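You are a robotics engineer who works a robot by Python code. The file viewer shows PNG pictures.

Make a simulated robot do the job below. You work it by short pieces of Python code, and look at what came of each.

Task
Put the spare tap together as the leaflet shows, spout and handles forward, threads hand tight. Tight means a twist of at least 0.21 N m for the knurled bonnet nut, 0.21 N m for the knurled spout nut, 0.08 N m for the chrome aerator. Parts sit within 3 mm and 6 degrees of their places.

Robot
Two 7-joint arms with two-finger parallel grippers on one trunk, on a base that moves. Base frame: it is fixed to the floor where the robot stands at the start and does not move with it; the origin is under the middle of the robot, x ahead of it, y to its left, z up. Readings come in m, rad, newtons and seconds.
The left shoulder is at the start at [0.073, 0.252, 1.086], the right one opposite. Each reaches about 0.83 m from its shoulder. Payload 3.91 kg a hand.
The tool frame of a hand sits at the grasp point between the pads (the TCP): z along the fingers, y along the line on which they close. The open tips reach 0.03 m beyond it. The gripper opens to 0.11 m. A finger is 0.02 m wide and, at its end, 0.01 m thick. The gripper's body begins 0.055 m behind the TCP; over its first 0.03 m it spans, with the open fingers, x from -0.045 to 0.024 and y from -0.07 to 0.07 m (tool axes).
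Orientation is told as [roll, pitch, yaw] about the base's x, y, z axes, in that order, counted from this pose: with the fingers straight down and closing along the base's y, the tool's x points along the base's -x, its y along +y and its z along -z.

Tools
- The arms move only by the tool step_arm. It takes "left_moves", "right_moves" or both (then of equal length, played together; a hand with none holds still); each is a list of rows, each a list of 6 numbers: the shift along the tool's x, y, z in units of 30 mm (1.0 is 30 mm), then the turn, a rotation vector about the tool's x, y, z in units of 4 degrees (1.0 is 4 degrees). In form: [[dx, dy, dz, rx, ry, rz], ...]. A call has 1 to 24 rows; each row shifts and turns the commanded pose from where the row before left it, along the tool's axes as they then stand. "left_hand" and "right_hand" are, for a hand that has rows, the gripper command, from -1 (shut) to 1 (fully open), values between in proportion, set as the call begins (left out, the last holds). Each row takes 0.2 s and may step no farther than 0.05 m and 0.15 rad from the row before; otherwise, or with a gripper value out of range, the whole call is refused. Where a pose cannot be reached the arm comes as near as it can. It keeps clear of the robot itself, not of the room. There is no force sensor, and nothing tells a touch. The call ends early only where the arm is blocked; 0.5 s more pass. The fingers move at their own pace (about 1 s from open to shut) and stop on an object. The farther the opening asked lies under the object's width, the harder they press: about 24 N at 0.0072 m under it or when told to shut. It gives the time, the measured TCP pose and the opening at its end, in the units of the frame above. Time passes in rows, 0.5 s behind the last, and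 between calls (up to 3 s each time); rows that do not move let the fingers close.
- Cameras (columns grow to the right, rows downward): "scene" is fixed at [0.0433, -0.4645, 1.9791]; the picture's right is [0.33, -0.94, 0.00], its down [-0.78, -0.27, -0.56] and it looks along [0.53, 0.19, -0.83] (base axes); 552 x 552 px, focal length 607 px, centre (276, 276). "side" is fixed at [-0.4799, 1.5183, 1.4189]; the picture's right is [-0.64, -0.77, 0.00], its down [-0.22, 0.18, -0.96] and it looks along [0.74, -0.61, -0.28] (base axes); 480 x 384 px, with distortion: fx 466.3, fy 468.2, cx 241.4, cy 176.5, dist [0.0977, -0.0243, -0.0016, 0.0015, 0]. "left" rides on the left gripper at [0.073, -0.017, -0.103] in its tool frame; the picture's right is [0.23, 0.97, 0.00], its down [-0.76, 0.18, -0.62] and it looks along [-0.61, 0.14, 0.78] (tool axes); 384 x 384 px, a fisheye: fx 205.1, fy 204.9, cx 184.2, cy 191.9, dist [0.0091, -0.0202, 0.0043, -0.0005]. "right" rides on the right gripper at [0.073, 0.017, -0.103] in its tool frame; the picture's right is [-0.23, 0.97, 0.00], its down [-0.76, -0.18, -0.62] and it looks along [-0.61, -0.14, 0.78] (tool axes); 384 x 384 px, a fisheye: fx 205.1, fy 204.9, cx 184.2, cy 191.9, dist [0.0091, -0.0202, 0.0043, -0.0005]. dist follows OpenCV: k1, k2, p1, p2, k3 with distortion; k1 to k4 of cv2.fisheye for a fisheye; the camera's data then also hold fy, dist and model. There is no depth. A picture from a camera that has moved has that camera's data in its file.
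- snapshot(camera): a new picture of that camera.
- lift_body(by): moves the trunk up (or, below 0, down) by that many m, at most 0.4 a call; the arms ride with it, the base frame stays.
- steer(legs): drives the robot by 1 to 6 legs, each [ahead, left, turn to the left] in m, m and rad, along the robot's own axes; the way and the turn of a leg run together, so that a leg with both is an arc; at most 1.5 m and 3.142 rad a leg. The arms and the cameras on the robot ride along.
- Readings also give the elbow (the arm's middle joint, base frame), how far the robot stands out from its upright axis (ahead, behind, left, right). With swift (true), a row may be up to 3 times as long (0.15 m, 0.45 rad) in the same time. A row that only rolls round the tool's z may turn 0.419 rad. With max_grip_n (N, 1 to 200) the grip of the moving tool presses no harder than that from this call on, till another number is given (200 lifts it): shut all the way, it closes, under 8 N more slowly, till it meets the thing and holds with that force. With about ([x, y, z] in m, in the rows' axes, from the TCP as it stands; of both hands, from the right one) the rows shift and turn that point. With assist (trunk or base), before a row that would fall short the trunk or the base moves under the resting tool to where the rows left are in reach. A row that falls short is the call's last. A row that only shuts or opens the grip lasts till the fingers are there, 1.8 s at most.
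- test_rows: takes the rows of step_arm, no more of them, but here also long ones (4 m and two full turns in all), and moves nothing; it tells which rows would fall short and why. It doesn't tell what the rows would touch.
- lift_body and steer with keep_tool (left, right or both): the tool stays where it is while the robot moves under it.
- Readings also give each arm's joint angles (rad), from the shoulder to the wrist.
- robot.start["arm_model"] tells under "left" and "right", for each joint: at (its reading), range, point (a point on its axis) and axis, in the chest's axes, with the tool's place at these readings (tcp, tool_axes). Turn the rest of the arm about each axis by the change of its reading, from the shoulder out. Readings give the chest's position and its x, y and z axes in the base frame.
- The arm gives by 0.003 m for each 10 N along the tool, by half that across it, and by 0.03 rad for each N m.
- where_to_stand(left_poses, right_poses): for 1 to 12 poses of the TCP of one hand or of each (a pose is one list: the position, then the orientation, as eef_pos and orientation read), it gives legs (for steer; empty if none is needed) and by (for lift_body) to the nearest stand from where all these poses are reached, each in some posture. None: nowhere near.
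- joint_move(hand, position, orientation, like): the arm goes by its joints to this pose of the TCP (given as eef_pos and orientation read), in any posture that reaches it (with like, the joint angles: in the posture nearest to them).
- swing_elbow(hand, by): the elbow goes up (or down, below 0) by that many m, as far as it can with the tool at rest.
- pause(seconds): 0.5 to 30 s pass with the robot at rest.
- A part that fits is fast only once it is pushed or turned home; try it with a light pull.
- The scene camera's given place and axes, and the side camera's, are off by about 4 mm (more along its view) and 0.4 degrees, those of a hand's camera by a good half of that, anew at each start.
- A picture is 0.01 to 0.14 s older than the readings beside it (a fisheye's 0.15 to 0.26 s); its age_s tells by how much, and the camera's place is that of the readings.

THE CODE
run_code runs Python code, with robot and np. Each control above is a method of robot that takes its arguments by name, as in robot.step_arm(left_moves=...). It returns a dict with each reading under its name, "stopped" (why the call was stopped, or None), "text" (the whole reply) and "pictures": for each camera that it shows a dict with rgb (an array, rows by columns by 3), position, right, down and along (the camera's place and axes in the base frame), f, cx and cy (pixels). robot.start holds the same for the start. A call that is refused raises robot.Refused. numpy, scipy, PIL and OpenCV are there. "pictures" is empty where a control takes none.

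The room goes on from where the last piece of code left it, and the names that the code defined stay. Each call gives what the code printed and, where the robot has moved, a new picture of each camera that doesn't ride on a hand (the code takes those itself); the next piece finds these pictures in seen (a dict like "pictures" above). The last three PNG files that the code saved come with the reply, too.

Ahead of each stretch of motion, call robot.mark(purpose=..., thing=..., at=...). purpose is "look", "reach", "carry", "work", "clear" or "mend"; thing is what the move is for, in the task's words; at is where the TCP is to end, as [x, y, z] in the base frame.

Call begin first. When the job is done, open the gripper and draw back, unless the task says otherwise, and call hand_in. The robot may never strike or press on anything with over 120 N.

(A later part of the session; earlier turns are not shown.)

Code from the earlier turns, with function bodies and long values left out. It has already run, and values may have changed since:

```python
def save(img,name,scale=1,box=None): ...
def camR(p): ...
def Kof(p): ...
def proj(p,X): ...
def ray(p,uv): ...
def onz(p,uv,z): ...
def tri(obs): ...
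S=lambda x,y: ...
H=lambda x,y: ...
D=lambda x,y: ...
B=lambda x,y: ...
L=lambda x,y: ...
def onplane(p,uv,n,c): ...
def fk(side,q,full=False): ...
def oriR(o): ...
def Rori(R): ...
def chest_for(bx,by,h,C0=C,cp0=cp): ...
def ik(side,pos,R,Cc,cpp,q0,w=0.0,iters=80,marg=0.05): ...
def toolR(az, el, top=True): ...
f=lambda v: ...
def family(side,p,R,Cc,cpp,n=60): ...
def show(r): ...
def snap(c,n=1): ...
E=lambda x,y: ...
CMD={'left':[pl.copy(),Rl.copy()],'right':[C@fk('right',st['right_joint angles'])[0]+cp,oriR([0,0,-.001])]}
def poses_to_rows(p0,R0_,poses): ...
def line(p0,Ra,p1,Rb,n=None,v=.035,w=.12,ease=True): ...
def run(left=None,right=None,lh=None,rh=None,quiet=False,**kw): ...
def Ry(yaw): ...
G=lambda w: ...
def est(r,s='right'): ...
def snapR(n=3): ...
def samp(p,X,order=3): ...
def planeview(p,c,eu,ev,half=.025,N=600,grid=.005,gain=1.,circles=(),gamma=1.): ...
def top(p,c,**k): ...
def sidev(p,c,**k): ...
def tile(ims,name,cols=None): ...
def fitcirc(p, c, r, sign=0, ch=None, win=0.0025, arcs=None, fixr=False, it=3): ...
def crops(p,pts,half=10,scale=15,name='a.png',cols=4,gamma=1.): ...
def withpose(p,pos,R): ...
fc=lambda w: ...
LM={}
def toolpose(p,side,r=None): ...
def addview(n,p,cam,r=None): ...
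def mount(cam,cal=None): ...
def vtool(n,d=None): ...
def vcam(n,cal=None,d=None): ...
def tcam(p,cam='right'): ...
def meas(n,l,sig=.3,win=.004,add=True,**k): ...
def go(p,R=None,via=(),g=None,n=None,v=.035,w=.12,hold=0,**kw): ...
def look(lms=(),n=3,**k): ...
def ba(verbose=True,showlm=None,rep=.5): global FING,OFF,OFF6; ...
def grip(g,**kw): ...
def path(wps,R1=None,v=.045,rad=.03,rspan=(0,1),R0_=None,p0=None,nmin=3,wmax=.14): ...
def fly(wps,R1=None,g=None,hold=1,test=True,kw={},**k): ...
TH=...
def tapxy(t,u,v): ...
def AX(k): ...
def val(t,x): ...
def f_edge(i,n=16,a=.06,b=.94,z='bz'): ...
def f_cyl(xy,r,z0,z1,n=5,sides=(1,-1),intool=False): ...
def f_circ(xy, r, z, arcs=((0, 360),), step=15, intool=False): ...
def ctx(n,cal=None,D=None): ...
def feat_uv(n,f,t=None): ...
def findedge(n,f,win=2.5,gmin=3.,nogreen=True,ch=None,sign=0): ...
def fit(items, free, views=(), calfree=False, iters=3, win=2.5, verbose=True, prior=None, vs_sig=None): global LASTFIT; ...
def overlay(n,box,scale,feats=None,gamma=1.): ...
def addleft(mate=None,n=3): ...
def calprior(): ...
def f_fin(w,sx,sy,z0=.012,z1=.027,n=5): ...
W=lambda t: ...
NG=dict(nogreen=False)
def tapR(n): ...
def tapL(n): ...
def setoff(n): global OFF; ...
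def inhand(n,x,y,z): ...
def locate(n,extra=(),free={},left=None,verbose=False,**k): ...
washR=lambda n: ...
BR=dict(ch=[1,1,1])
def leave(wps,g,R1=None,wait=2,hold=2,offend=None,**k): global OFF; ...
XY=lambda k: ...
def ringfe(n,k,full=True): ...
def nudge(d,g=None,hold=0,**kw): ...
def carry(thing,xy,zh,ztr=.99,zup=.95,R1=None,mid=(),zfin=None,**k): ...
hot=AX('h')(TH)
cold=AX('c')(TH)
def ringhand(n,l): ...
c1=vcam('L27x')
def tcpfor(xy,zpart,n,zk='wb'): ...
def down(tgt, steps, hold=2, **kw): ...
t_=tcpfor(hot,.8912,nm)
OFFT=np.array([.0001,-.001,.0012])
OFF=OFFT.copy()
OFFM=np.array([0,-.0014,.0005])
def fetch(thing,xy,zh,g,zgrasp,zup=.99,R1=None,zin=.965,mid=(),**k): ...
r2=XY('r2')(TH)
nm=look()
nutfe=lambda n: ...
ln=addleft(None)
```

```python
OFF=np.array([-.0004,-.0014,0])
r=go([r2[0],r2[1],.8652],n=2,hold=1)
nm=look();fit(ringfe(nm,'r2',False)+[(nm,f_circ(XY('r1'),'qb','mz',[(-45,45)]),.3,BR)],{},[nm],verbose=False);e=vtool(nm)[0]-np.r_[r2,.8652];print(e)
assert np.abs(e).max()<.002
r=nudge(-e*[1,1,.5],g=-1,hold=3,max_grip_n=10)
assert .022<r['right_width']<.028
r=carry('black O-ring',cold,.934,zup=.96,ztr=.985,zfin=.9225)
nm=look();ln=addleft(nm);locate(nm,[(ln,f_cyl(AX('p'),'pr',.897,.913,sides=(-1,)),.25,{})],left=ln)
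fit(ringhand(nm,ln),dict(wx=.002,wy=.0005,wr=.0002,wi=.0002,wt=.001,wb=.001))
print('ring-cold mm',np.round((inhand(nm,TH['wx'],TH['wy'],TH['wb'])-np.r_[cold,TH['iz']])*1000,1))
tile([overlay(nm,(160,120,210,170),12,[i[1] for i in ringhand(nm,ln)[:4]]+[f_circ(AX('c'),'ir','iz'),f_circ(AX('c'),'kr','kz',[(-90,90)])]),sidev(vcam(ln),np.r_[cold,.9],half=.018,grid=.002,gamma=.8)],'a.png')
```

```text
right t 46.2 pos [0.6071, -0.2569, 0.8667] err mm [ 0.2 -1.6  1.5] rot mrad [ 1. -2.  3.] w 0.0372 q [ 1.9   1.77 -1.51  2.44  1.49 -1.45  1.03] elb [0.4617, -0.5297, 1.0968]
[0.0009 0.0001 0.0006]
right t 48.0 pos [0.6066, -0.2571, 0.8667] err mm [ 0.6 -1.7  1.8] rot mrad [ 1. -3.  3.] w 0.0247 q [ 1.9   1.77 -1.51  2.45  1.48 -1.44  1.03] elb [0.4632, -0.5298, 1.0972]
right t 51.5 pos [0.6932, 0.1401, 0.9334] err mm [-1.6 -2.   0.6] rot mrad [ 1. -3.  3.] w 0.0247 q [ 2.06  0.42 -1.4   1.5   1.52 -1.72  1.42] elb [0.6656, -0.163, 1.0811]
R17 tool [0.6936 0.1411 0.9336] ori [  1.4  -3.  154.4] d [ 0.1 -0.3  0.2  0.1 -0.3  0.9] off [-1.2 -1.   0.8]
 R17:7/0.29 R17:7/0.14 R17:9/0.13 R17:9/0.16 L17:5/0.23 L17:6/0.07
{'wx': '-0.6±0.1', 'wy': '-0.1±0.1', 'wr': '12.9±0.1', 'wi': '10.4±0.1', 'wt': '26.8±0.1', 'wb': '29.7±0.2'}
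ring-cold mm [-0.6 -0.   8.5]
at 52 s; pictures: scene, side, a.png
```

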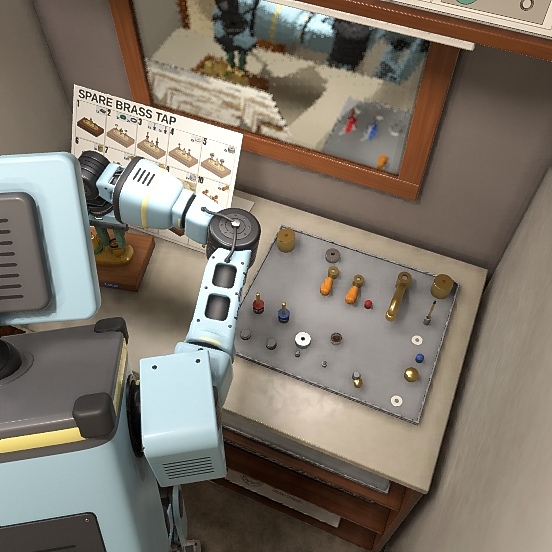

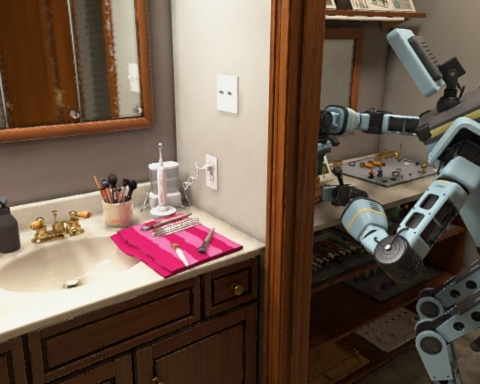

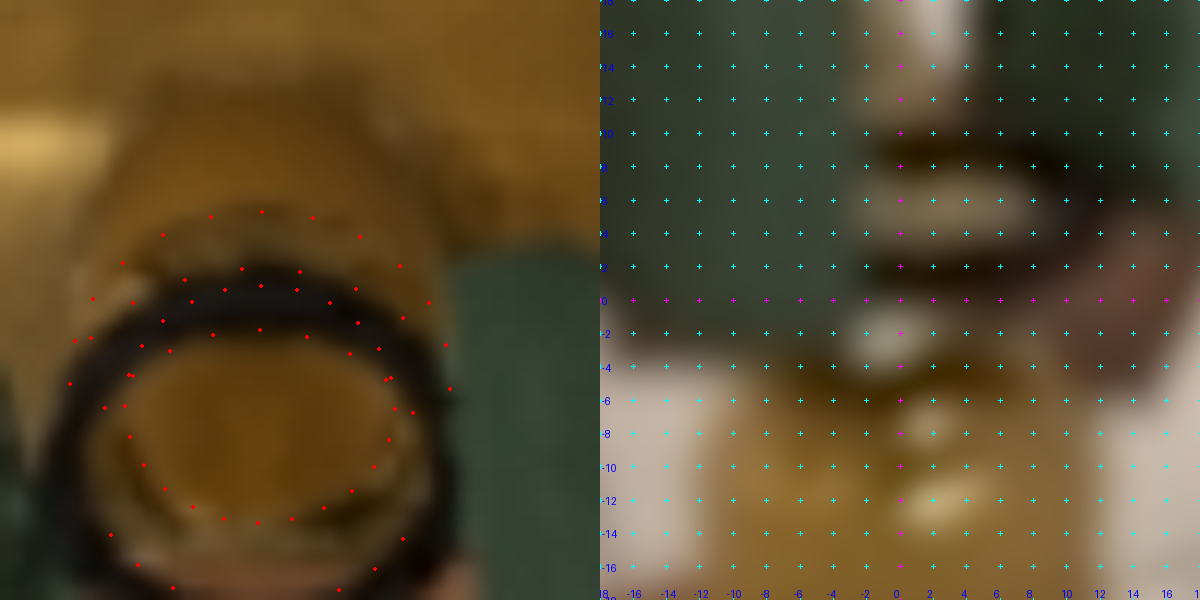

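```python
t_=tcpfor(cold,.8925,nm)
r=down(t_,[.008,.005,.003,.001,-.001])
nm=look();ln=addleft(nm);locate(nm,[(ln,f_cyl(AX('p'),'pr',.897,.913,sides=(-1,)),.25,{})],left=ln)
print('ring-cold mm',np.round((inhand(nm,TH['wx'],TH['wy'],TH['wb'])-np.r_[cold,TH['kz']])*1000,1))
tile([overlay(nm,(160,125,210,175),12,[i[1] for i in ringhand(nm,ln)[:4]]),sidev(vcam(ln),np.r_[cold,.893],half=.018,grid=.002,gamma=.8)],'a.png')
```

```text
right t 53.0 pos [0.6946, 0.1402, 0.9228] err mm [-0.9 -1.9  2.5] rot mrad [ 3. -2.  3.] w 0.0247 q [ 2.06  0.42 -1.43  1.5   1.52 -1.68  1.42] elb [0.6648, -0.1659, 1.0798]
R18 tool [0.695  0.1408 0.9227] ori [  3.7  -1.8 154.6] d [-0.1 -0.2  0.3  0.1 -0.4  1.1] off [-0.5 -1.2  2.4]
ring-cold mm [ 0.7 -0.2  0.5]
at 53 s; pictures: scene, side, a.png
```

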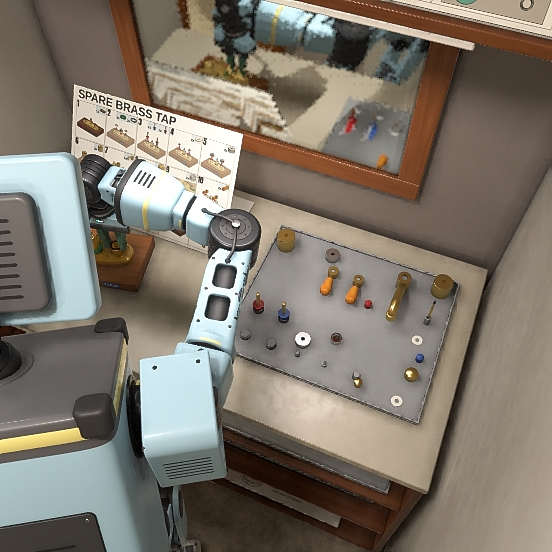

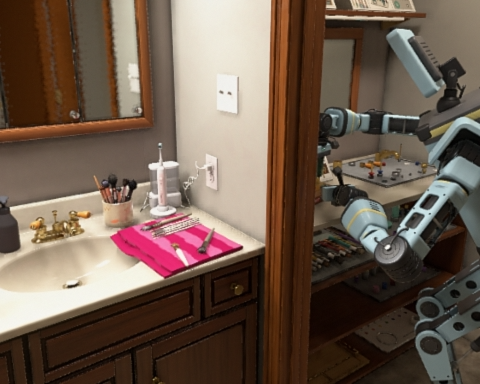

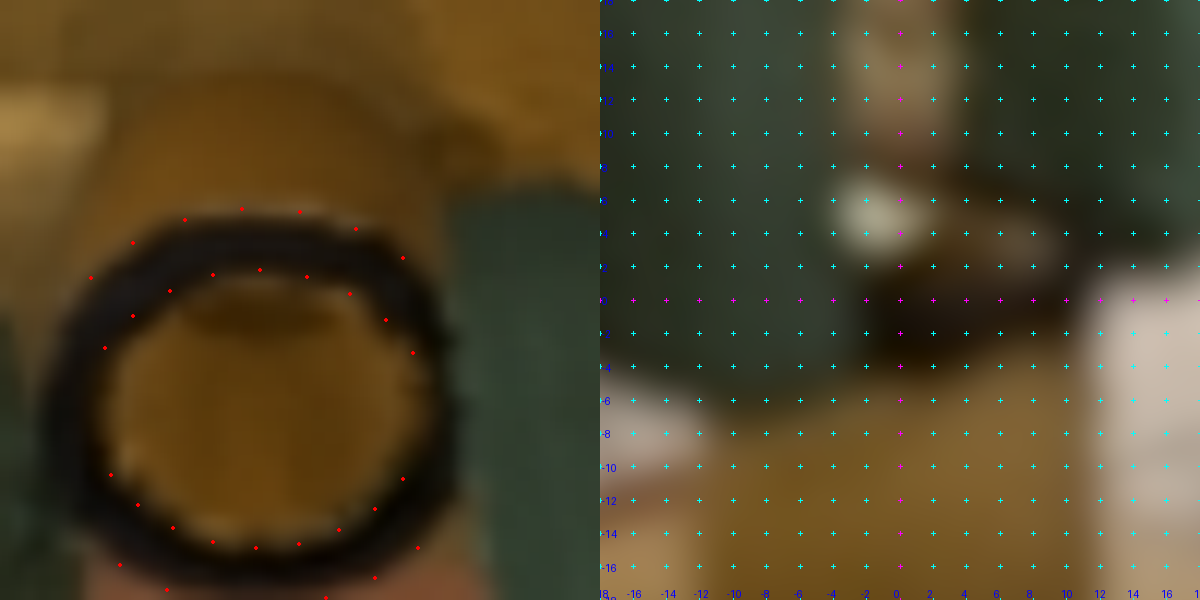

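```python
TH.update(Rx=.6801,Ry=-.2005,Bx=.6759,By=-.2609,fr=.0115,fz=.853,st=.0037,tz=.8903)
def cartfe(n,k,base=True):
    it=[(n,f_circ(XY(k),'fr','fz',[(75,135),(225,285)]),.25,{}),(n,f_cyl(XY(k),'st',.872,.886,n=4),.25,{}),(n,f_circ(XY(k),'st','tz',[(120,240)],step=30),.3,{})]
    return it
for n,k,uv in [('R2','B',(721/3,313/3)),('R3','B',(790/3,375/3))]: print(onz(vcam(n),uv,.853))
fit(sum([cartfe(n,k) for n in['R2','R3','R5'] for k in'RB'],[]),dict(Rx=.001,Ry=.001,Bx=.001,By=.001,fr=.002,fz=.004,st=.001,tz=.002),win=3.5)
overlay('R5',(235,100,384,195),8).save('a.png')
OFF=np.array([-.0007,-.0011,.0009]);OFFM=np.array([0,-.0014,.0005])
r=fetch('red cartridge',XY('R')(TH),.928,G(.033),.885,zup=.975,zin=.965)
nm=look();overlay(nm,(70,70,310,230),5,[i[1] for i in cartfe(nm,'R')+cartfe(nm,'B')]).save('b.png')
ln=addleft(None);fit(tapL(ln),{},[ln],verbose=False);tile([sidev(vcam(ln),np.r_[q,.893],half=.018,grid=.002,gamma=.8) for q in(hot,cold)],'c.png')
```

```text
[ 0.675  -0.2616  0.853 ]
[ 0.6742 -0.2622  0.853 ]
 R2:10/0.11 R2:8/0.19 R2:5/0.10 R2:10/0.41 R2:8/0.16 R2:5/1.45 R3:10/0.12 R3:8/0.04 R3:5/0.14 R3:0/0.00 R3:8/0.04 R3:5/0.12 R5:10/0.17 R5:8/0.08 R5:3/0.31 R5:0/0.00 R5:8/0.07 R5:5/0.14
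{'Rx': '679.9±0.1', 'Ry': '-200.4±0.2', 'Bx': '676.1±0.1', 'By': '-260.7±0.1', 'fr': '12.5±0.1', 'fz': '851.0±0.3', 'st': '3.9±0.0', 'tz': '892.3±0.2'}
right t 56.6 pos [0.679, -0.1997, 0.9286] err mm [-0.9 -0.7  1.1] rot mrad [ 3. -2.  3.] w 0.0325 q [ 1.95  1.47 -1.3   2.19  1.62 -1.67  1.06] elb [0.5447, -0.4746, 1.0867]
at 57 s; pictures: scene, side, a.png, b.png, c.png
```

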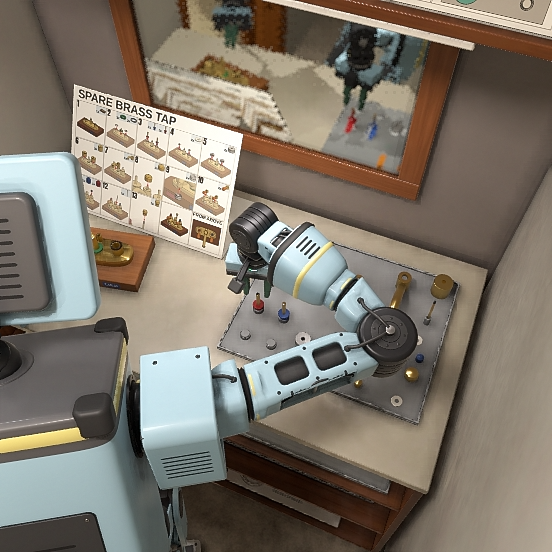

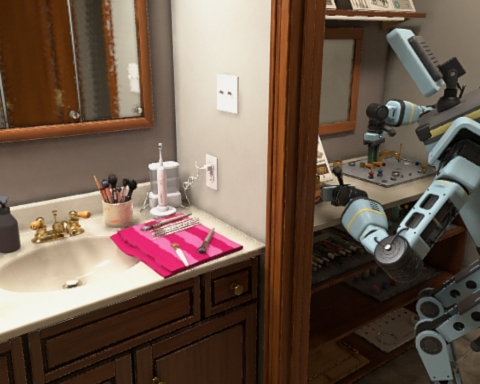

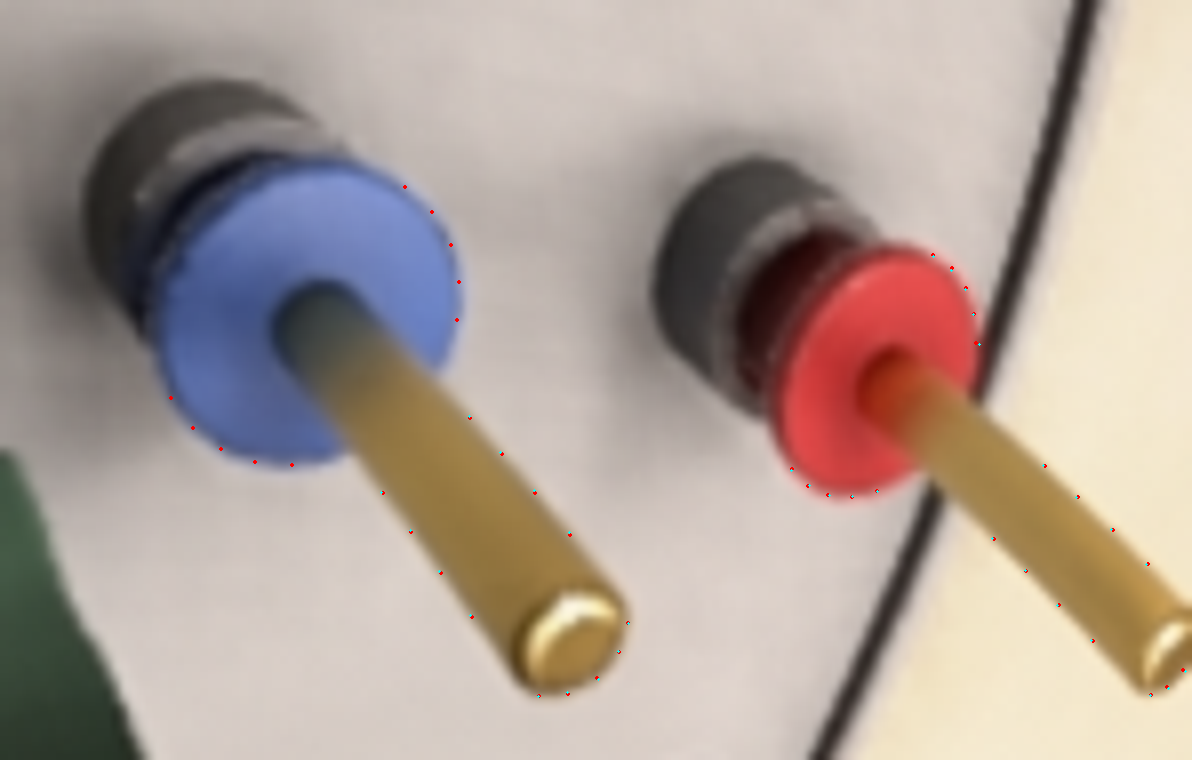

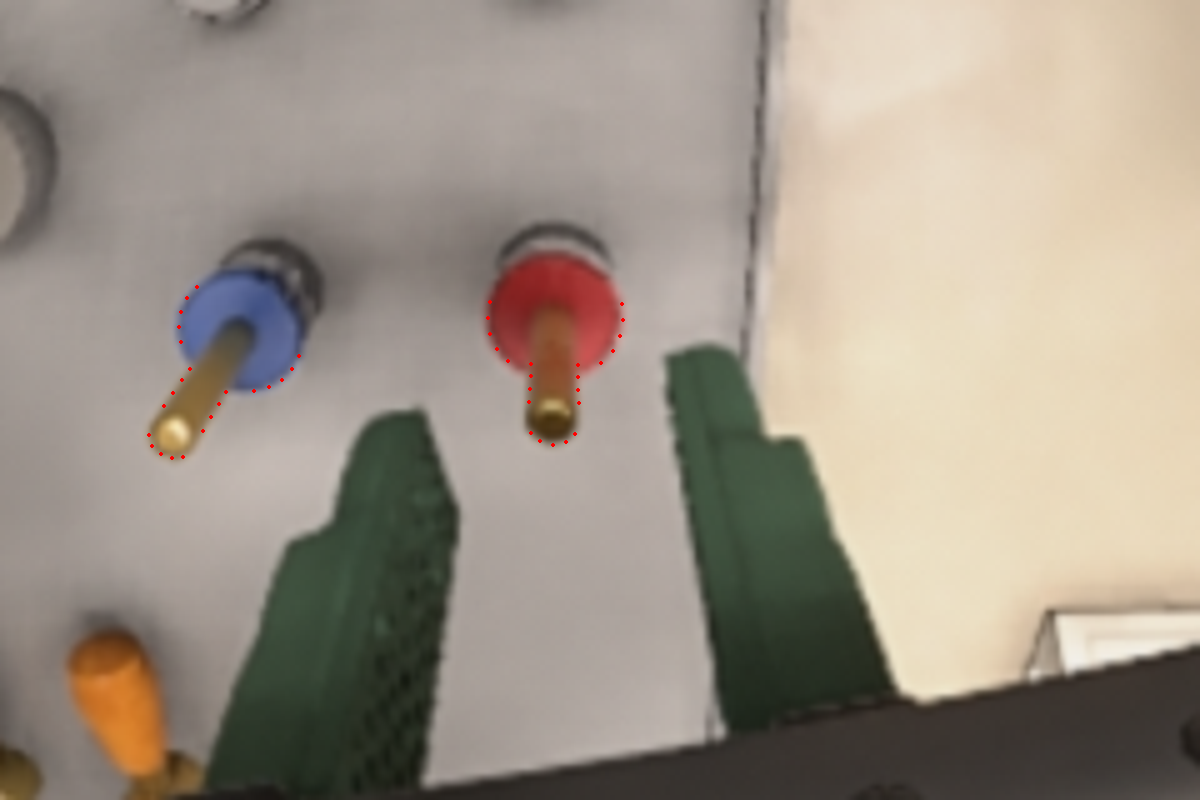

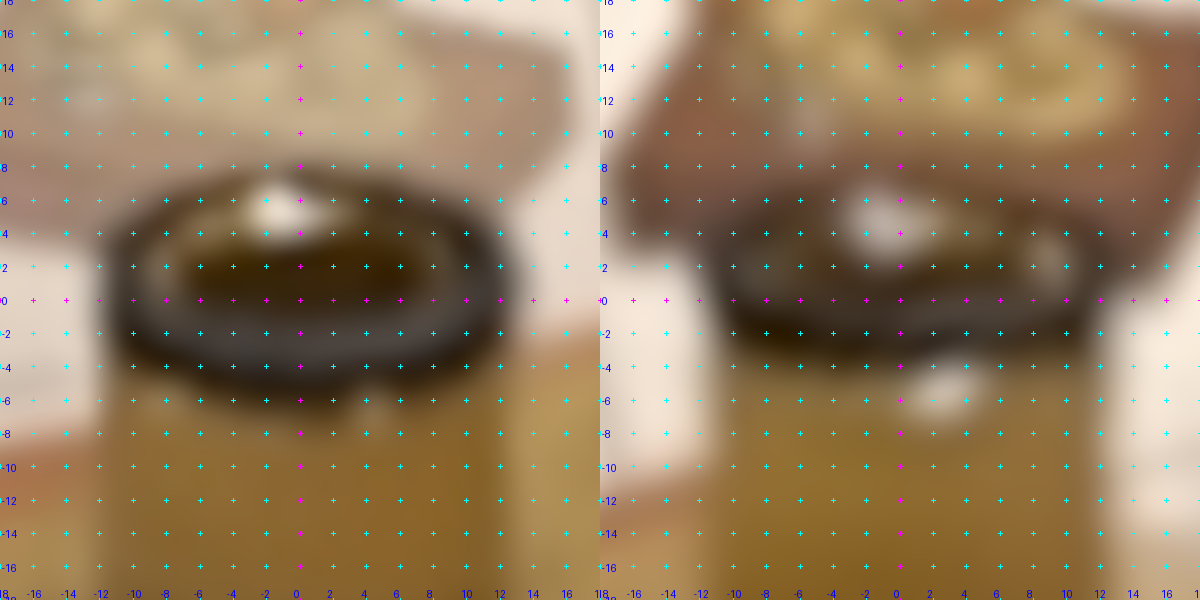

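```python
cf=lambda n,k:[(a,b,c,dict(d,nogreen=(k=='R'))) for a,b,c,d in cartfe(n,k)]
fit(cf(nm,'R')+cf(nm,'B'),{},[nm]);print(setoff(nm))
Rc=XY('R')(TH);OFF=OFF+[.0003,0,0]
r=go([Rc[0],Rc[1],.8822],n=3,hold=1)
nm=look();fit(cf(nm,'R')[1:]+cf(nm,'B'),{},[nm],verbose=False);e=vtool(nm)[0]-np.r_[Rc,.8822];print(e)
assert np.abs(e).max()<.002
r=nudge(-e*[.7,.7,.5],g=-1,hold=4,max_grip_n=200)
nm=look();overlay(nm,(130,110,240,230),8,[i[1] for i in cartfe(nm,'R')]).save('a.png')
```

```text
R19:10/0.08 R19:8/0.13 R19:5/0.36 R19:10/0.13 R19:8/0.10 R19:5/0.17
{}
R19 [-0.3  0.3  0.6  0.4  0.  -0.7]
[-0.0007 -0.0005  0.0013]
right t 57.6 pos [0.6796, -0.2015, 0.884] err mm [-0.7 -1.5  3.1] rot mrad [ 3. -2.  3.] w 0.0325 q [ 1.85  1.48 -1.35  2.2   1.53 -1.55  1.06] elb [0.5445, -0.4798, 1.0802]
[-0.      0.0001  0.0035]
Traceback (most recent call last):
  File "code45", line 7, in <module>
    assert np.abs(e).max()<.002
           ^^^^^^^^^^^^^^^^^^^^
AssertionError
at 58 s; pictures: scene, side
```

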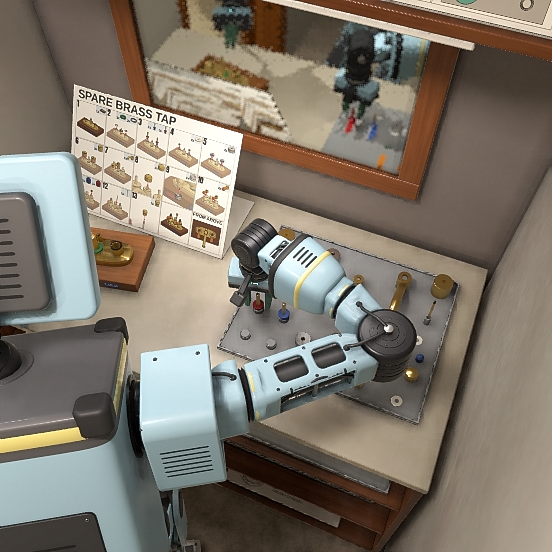

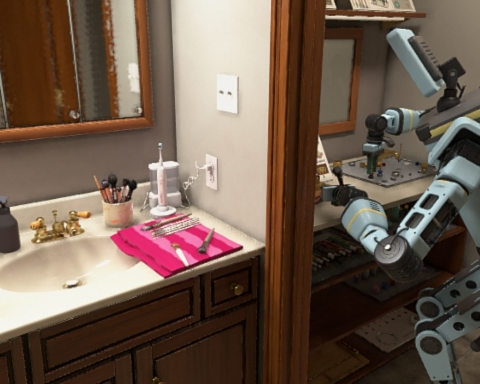

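```python
r=nudge([0,0,0],g=-1,hold=4,max_grip_n=200)
nm=look();fit(cf(nm,'B'),{},[nm],verbose=False);print(vtool(nm)[0]-np.r_[Rc,.8822]);overlay(nm,(130,110,240,230),8,[i[1] for i in cartfe(nm,'R')]).save('a.png')
```

```text
right t 59.2 pos [0.679, -0.2015, 0.8837] err mm [-1.3 -1.5  2.8] rot mrad [ 0. -2.  1.] w 0.007 q [ 1.85  1.48 -1.35  2.2   1.53 -1.56  1.06] elb [0.5445, -0.4798, 1.0802]
[-0.0003  0.0004  0.0004]
at 59 s; pictures: scene, side, a.png
```

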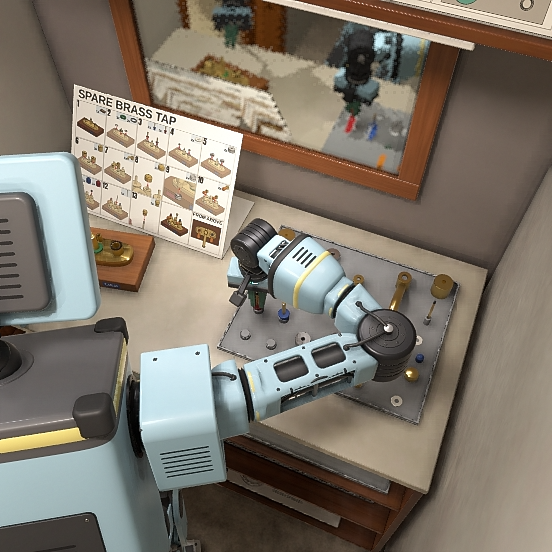

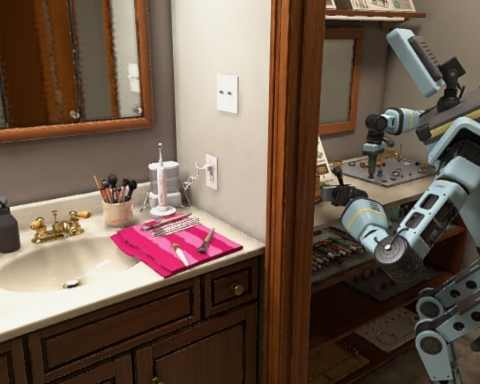

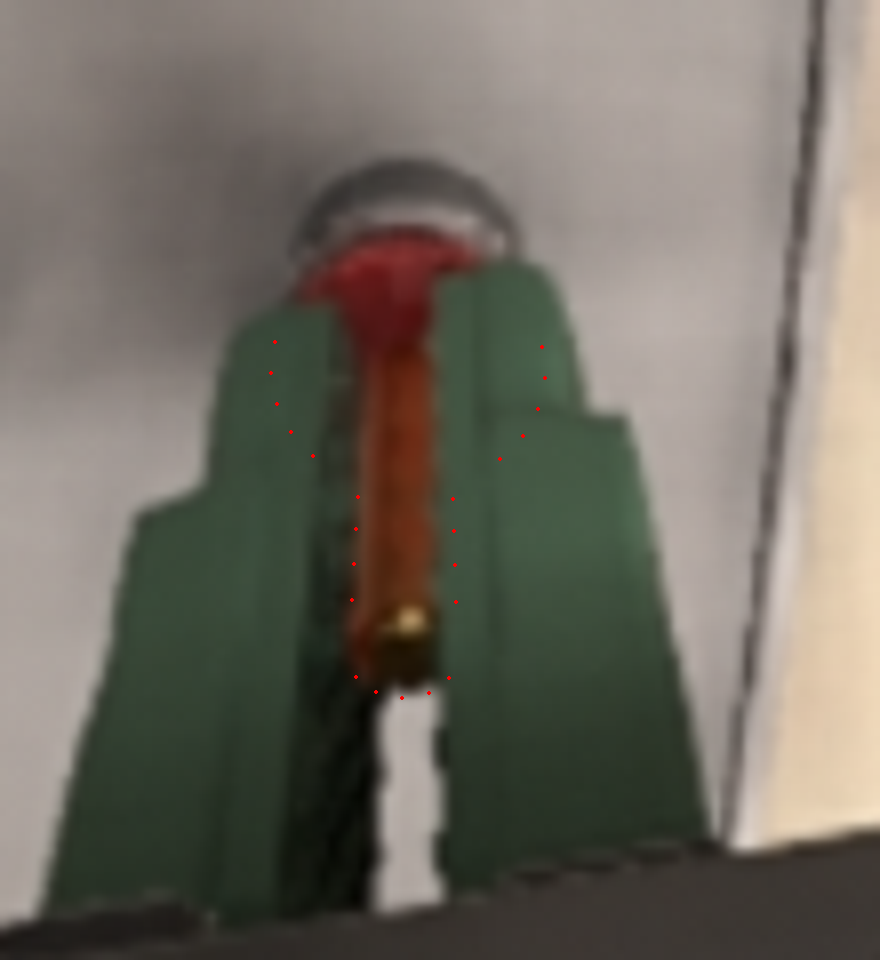

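```python
r=carry('red cartridge',hot,.962,zup=.99,ztr=1.02,zfin=.93,hold=3)
nm=look();ln=addleft(nm);locate(nm,[(ln,f_cyl(AX('p'),'pr',.897,.913,sides=(1,)),.25,{})],left=ln)
tile([overlay(nm,(60,80,230,200),7,[f_circ(AX('c'),.013,.8955),f_circ(AX('h'),.013,.8955)])],'a.png')
tile([sidev(vcam(ln),np.r_[hot,.912],half=.03,grid=.005,gamma=.8,N=700),top(vcam(nm),np.r_[cold,.8955],half=.02,N=700,gamma=.7)],'b.png')
```

```text
right t 63.1 pos [0.6783, 0.2428, 0.9629] err mm [-1.  -0.5  2.1] rot mrad [ 1. -2.  1.] w 0.007 q [ 2.17  0.09 -1.47  1.09  1.57 -1.7   1.35] elb [0.626, -0.0581, 1.1148]
R22 tool [0.6783 0.2426 0.9623] ori [  1.5  -2.3 151.2] d [ 0.2 -0.5  0.8 -0.1 -0.2  0.3] off [-1.  -0.7  1.5]
at 63 s; pictures: scene, side, a.png, b.png
```

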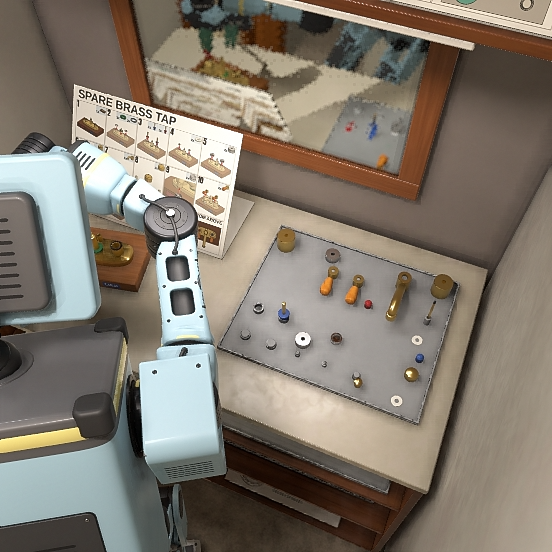

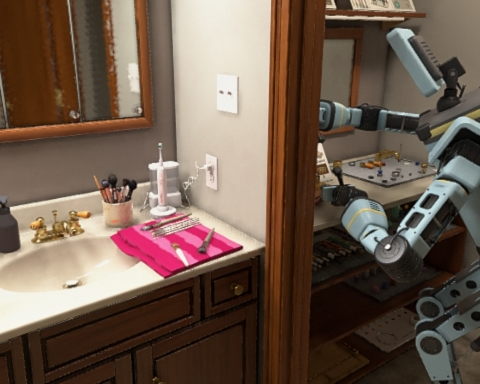

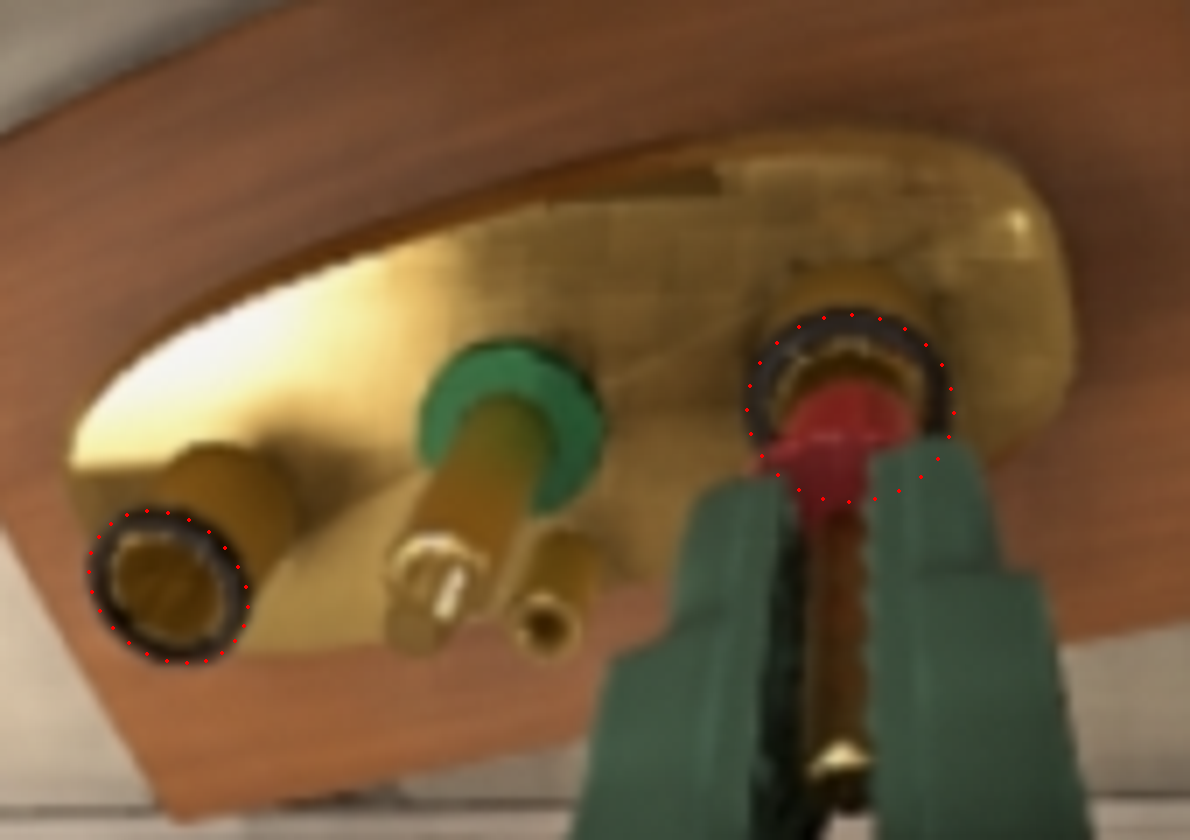

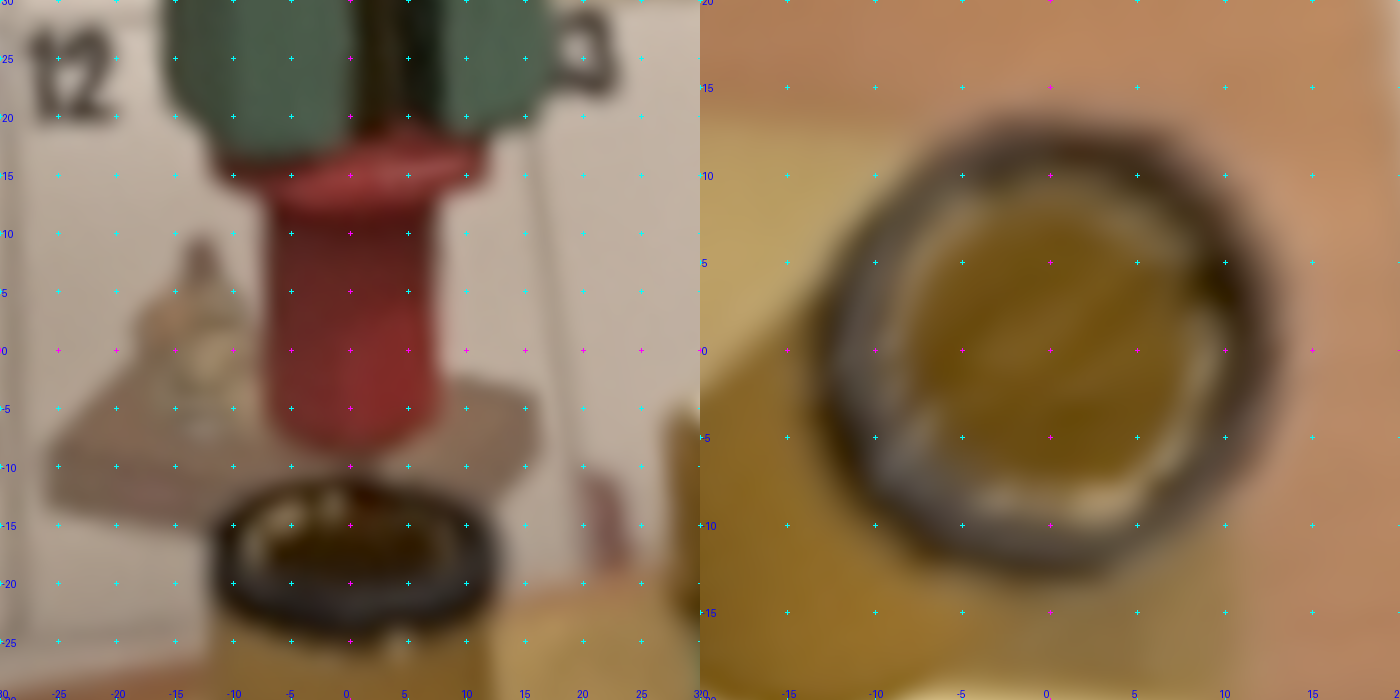

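```python
TH.update(wx=0,wy=0,wr=.0076,wb=.0558,wt=.0312)
def carthand(n,l,ch): return [(l,f_cyl(W,'wr',.038,.051,intool=True),.15,dict(NG)),(l,f_circ(W,.007,'wb',[(-30,30)],intool=True),.4,dict(NG)),(n,f_circ(W,'wr',lambda t:t['wb']-.0007,[(-60,60)],intool=True),.3,dict(NG,ch=ch))]
fit(carthand(nm,ln,[1,-1,0]),dict(wx=.001,wy=.0004,wr=.0005,wb=.001))
print('cart-hot mm',np.round((inhand(nm,TH['wx'],TH['wy'],TH['wb'])-np.r_[hot,TH['iz']])*1000,1))
fit([(ln,f_cyl(AX('h'),'kr',.885,.890,n=3),.3,{})],dict(kr=.001));m=LASTFIT[1][0];print('socket resid px',((m[0]-feat_uv(ln,LASTFIT[0][0][1])[0])*m[1]).sum(1))
```

```text
L22:10/0.09 L22:5/0.38 R22:9/0.09
{'wx': '-0.4±0.2', 'wy': '-0.4±0.1', 'wr': '7.5±0.1', 'wb': '58.2±0.3'}
cart-hot mm [-0.5  0.1  8.6]
 L22:6/0.10
{'kr': '12.2±0.1'}
socket resid px [-0.0909  0.1083 -0.0394 -0.1262 -0.0314  0.2236]
at 63 s; pictures: none, as the robot has not moved
```

```python
TH.update(wb=.0572,wx=-.0003)
t_=tcpfor(hot,.8955,nm)
r=down(t_,[.005,.002,-.0005,-.003,-.005])
nm=look();ln=addleft(nm);locate(nm,[(ln,f_cyl(AX('p'),'pr',.897,.913,sides=(1,)),.25,{})],left=ln)
print('cart-hot mm',np.round((inhand(nm,TH['wx'],TH['wy'],TH['wb'])-np.r_[hot,TH['iz']])*1000,1))
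tile([overlay(nm,(160,115,210,165),12,[]),sidev(vcam(ln),np.r_[hot,.90],half=.025,grid=.005,gamma=.8)],'a.png')
```

```text
right t 64.6 pos [0.6795, 0.2419, 0.9472] err mm [-0.4 -1.3  1. ] rot mrad [ 1. -2.  1.] w 0.007 q [ 2.14  0.09 -1.47  1.1   1.56 -1.68  1.35] elb [0.6279, -0.0618, 1.1055]
R23 tool [0.6791 0.2425 0.9475] ori [  0.6  -1.7 152.3] d [-0.2  0.5  0.9  0.1 -0.2  0.6] off [-0.8 -0.7  1.3]
cart-hot mm [ 0.1 -0.  -5.2]
at 65 s; pictures: scene, side, a.png
```

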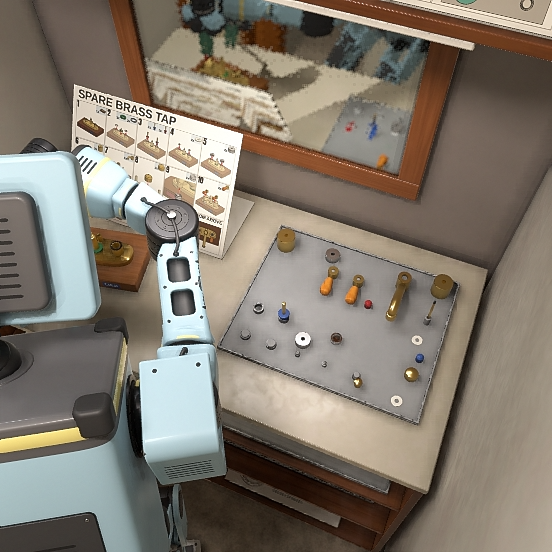

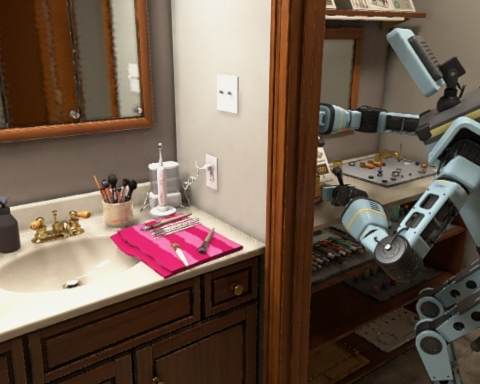

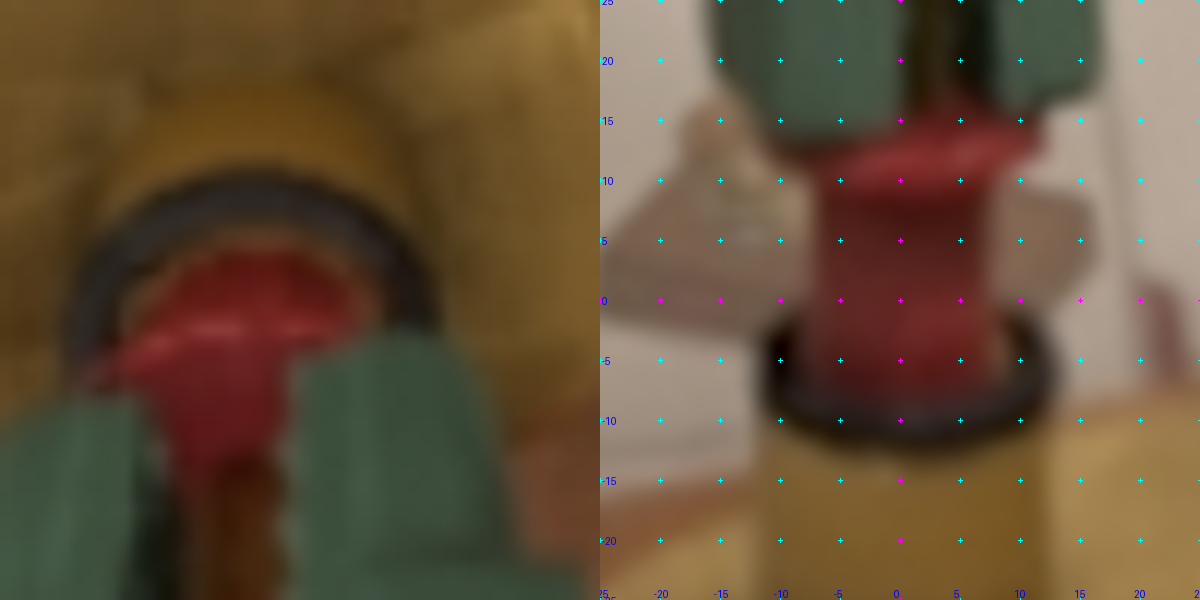

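```python
t_=vtool(nm)[0]+[0,0,-.018]
r=down(t_,[.013,.008,.004,.001,-.002,-.004],hold=3)
nm=look();ln=addleft(nm);locate(nm,[(ln,f_cyl(AX('p'),'pr',.897,.913,sides=(1,)),.25,{})],left=ln)
tile([overlay(nm,(160,115,210,165),12,[]),sidev(vcam(ln),np.r_[hot,.90],half=.025,grid=.005,gamma=.8)],'a.png')
```

```text
right t 66.5 pos [0.6799, 0.2423, 0.9299] err mm [-0.  -0.9  5.7] rot mrad [ 4. -4.  3.] w 0.007 q [ 2.12  0.1  -1.5   1.11  1.56 -1.64  1.35] elb [0.6276, -0.0596, 1.098]
R24 tool [0.6792 0.2427 0.9302] ori [  2.3  -4.2 152.7] d [-0.6  0.2  0.7 -0.3  0.2 -0.7] off [-0.8 -0.5  6. ]
at 67 s; pictures: scene, side, a.png
```

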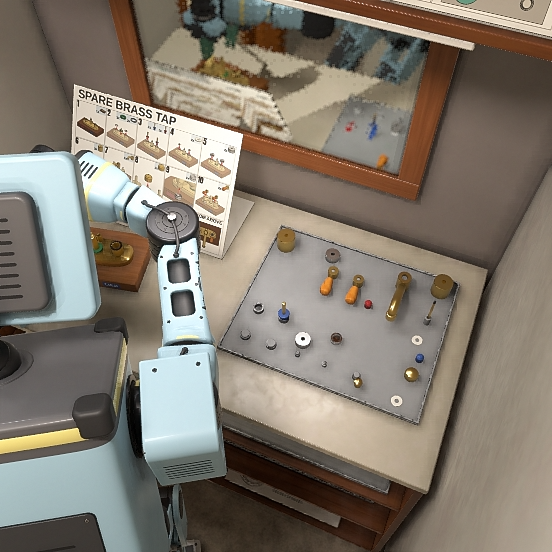

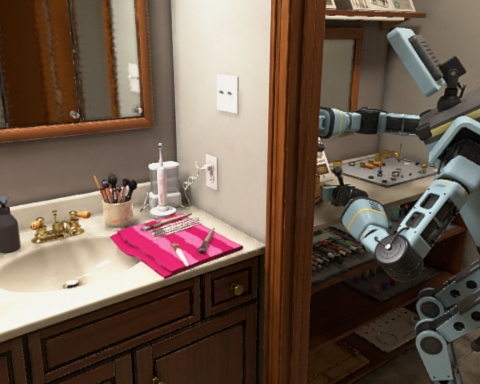

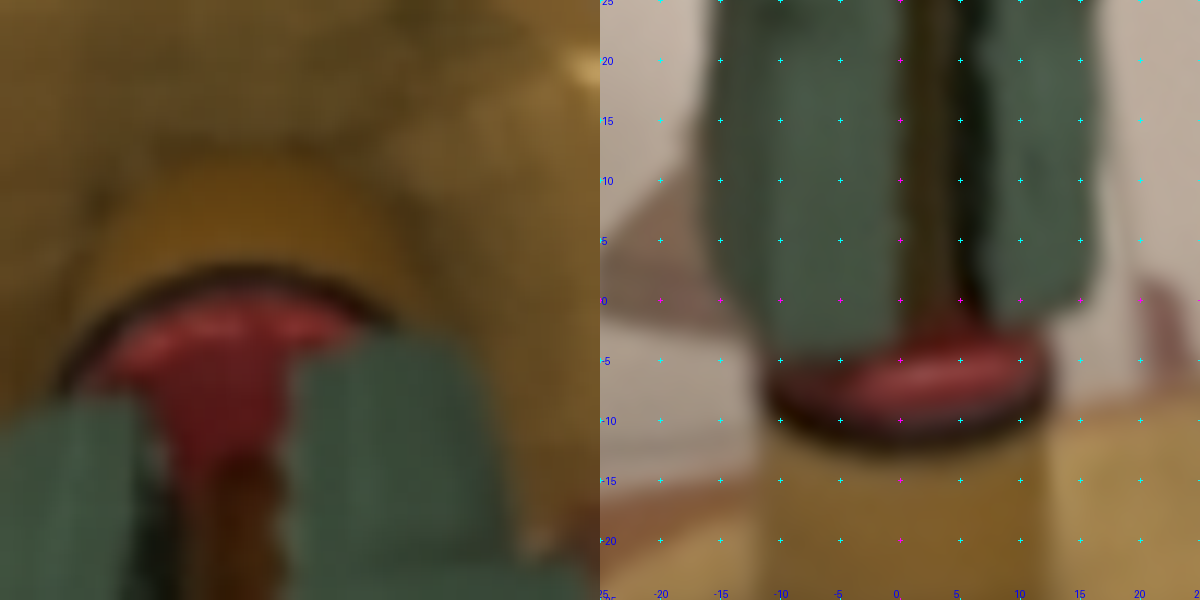

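```python
robot.mark(purpose='work',thing='red cartridge',at=[float(hot[0]),float(hot[1]),.931])
z0=vtool(nm)[0][2]
r=nudge([0,0,.0072],hold=3)
nm=look();ln=addleft(nm);locate(nm,[(ln,f_cyl(AX('p'),'pr',.897,.913,sides=(1,)),.25,{})],left=ln);print('rose',vtool(nm)[0][2]-z0)
tile([overlay(nm,(160,115,210,165),12,[]),sidev(vcam(ln),np.r_[hot,.90],half=.025,grid=.005,gamma=.8)],'a.png')
```

```text
right t 67.4 pos [0.6794, 0.2424, 0.9329] err mm [-0.5 -0.8  1.5] rot mrad [ 1. -3.  3.] w 0.007 q [ 2.13  0.1  -1.5   1.1   1.56 -1.64  1.35] elb [0.6316, -0.0603, 1.1016]
R25 tool [0.679  0.2424 0.9322] ori [  1.4  -2.3 152.3] d [-0.6 -0.1 -0.   0.1  0.  -0.4] off [-0.9 -0.8  0.8]
rose 0.0019374907225638838
at 67 s; pictures: scene, side, a.png
```

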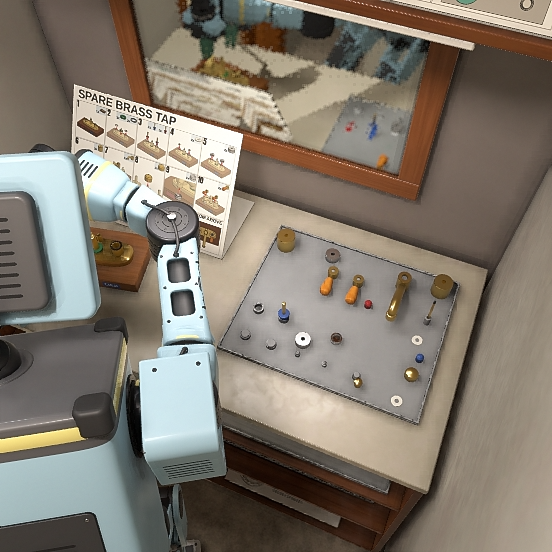

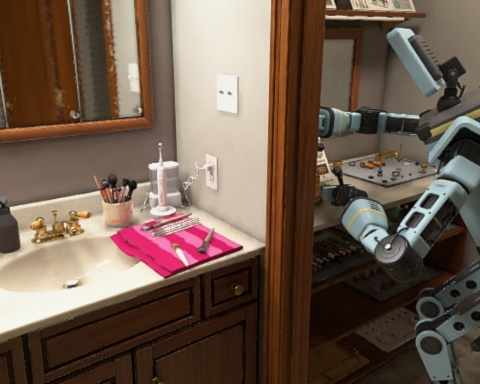

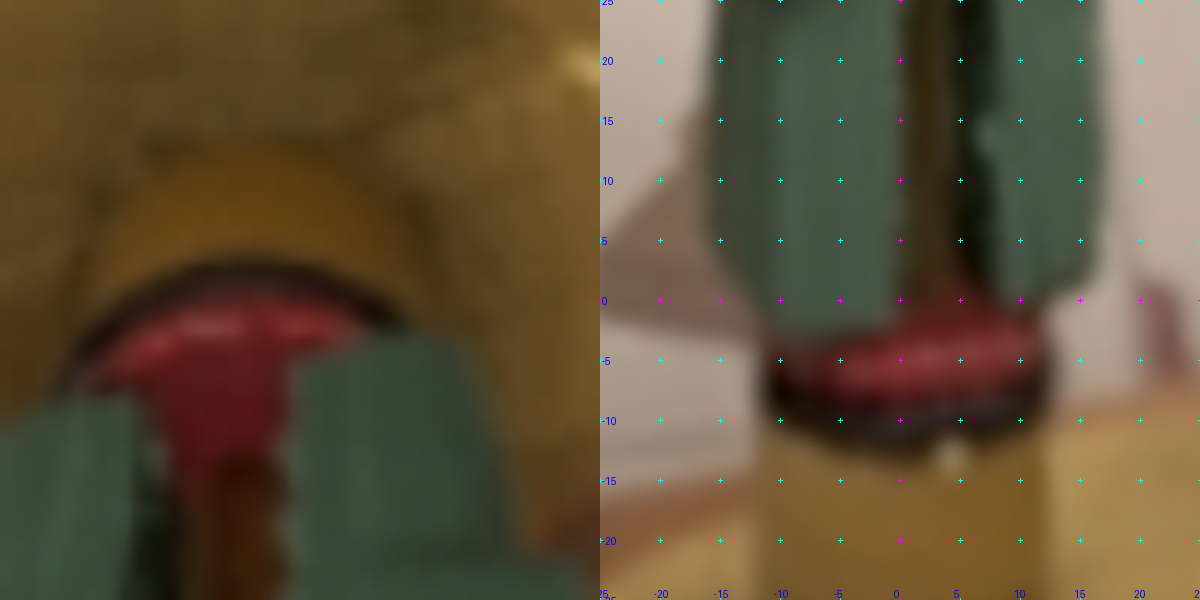

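```python
robot.mark(purpose='carry',thing='red cartridge',at=[float(hot[0]),float(hot[1]),.930])
r=nudge([0,0,-.003],hold=0)
OFF=np.array([-.0008,-.0007,.0012]);OFFT=np.array([-.0007,-.0008,.0012]);OFFM=np.array([-.0005,-.0007,.0012])
Bc=XY('B')(TH)
r=fetch('blue cartridge',Bc,.925,G(.024),.882,zup=1.005,zin=.975,hold=3)
nm=look();fit(cf(nm,'B')+nutfe(nm),{},[nm]);print(setoff(nm))
overlay(nm,(70,70,310,230),5).save('a.png')
ln=addleft(None);fit(tapL(ln),{},[ln],verbose=False);sidev(vcam(ln),np.r_[hot,.915],half=.035,gamma=.8).save('b.png')
```

```text
right t 67.9 pos [0.679, 0.2431, 0.9307] err mm [-0.9 -0.1  2.3] rot mrad [ 1. -3.  3.] w 0.007 q [ 2.12  0.1  -1.5   1.11  1.56 -1.64  1.35] elb [0.63, -0.0651, 1.1011]
right t 72.5 pos [0.6754, -0.2612, 0.9234] err mm [-1.2 -1.2 -0.4] rot mrad [ 1. -3.  1.] w 0.0241 q [ 2.    1.66 -1.37  2.21  1.63 -1.64  0.9 ] elb [0.4976, -0.5109, 1.0897]
 R26:10/0.20 R26:8/0.12 R26:5/0.11 R26:24/0.12
{}
R26 [-0.6  0.7  0.6 -0.4  0.5  0.4]
[-0.0016  0.0004  0.0002]
at 73 s; pictures: scene, side, a.png, b.png
```

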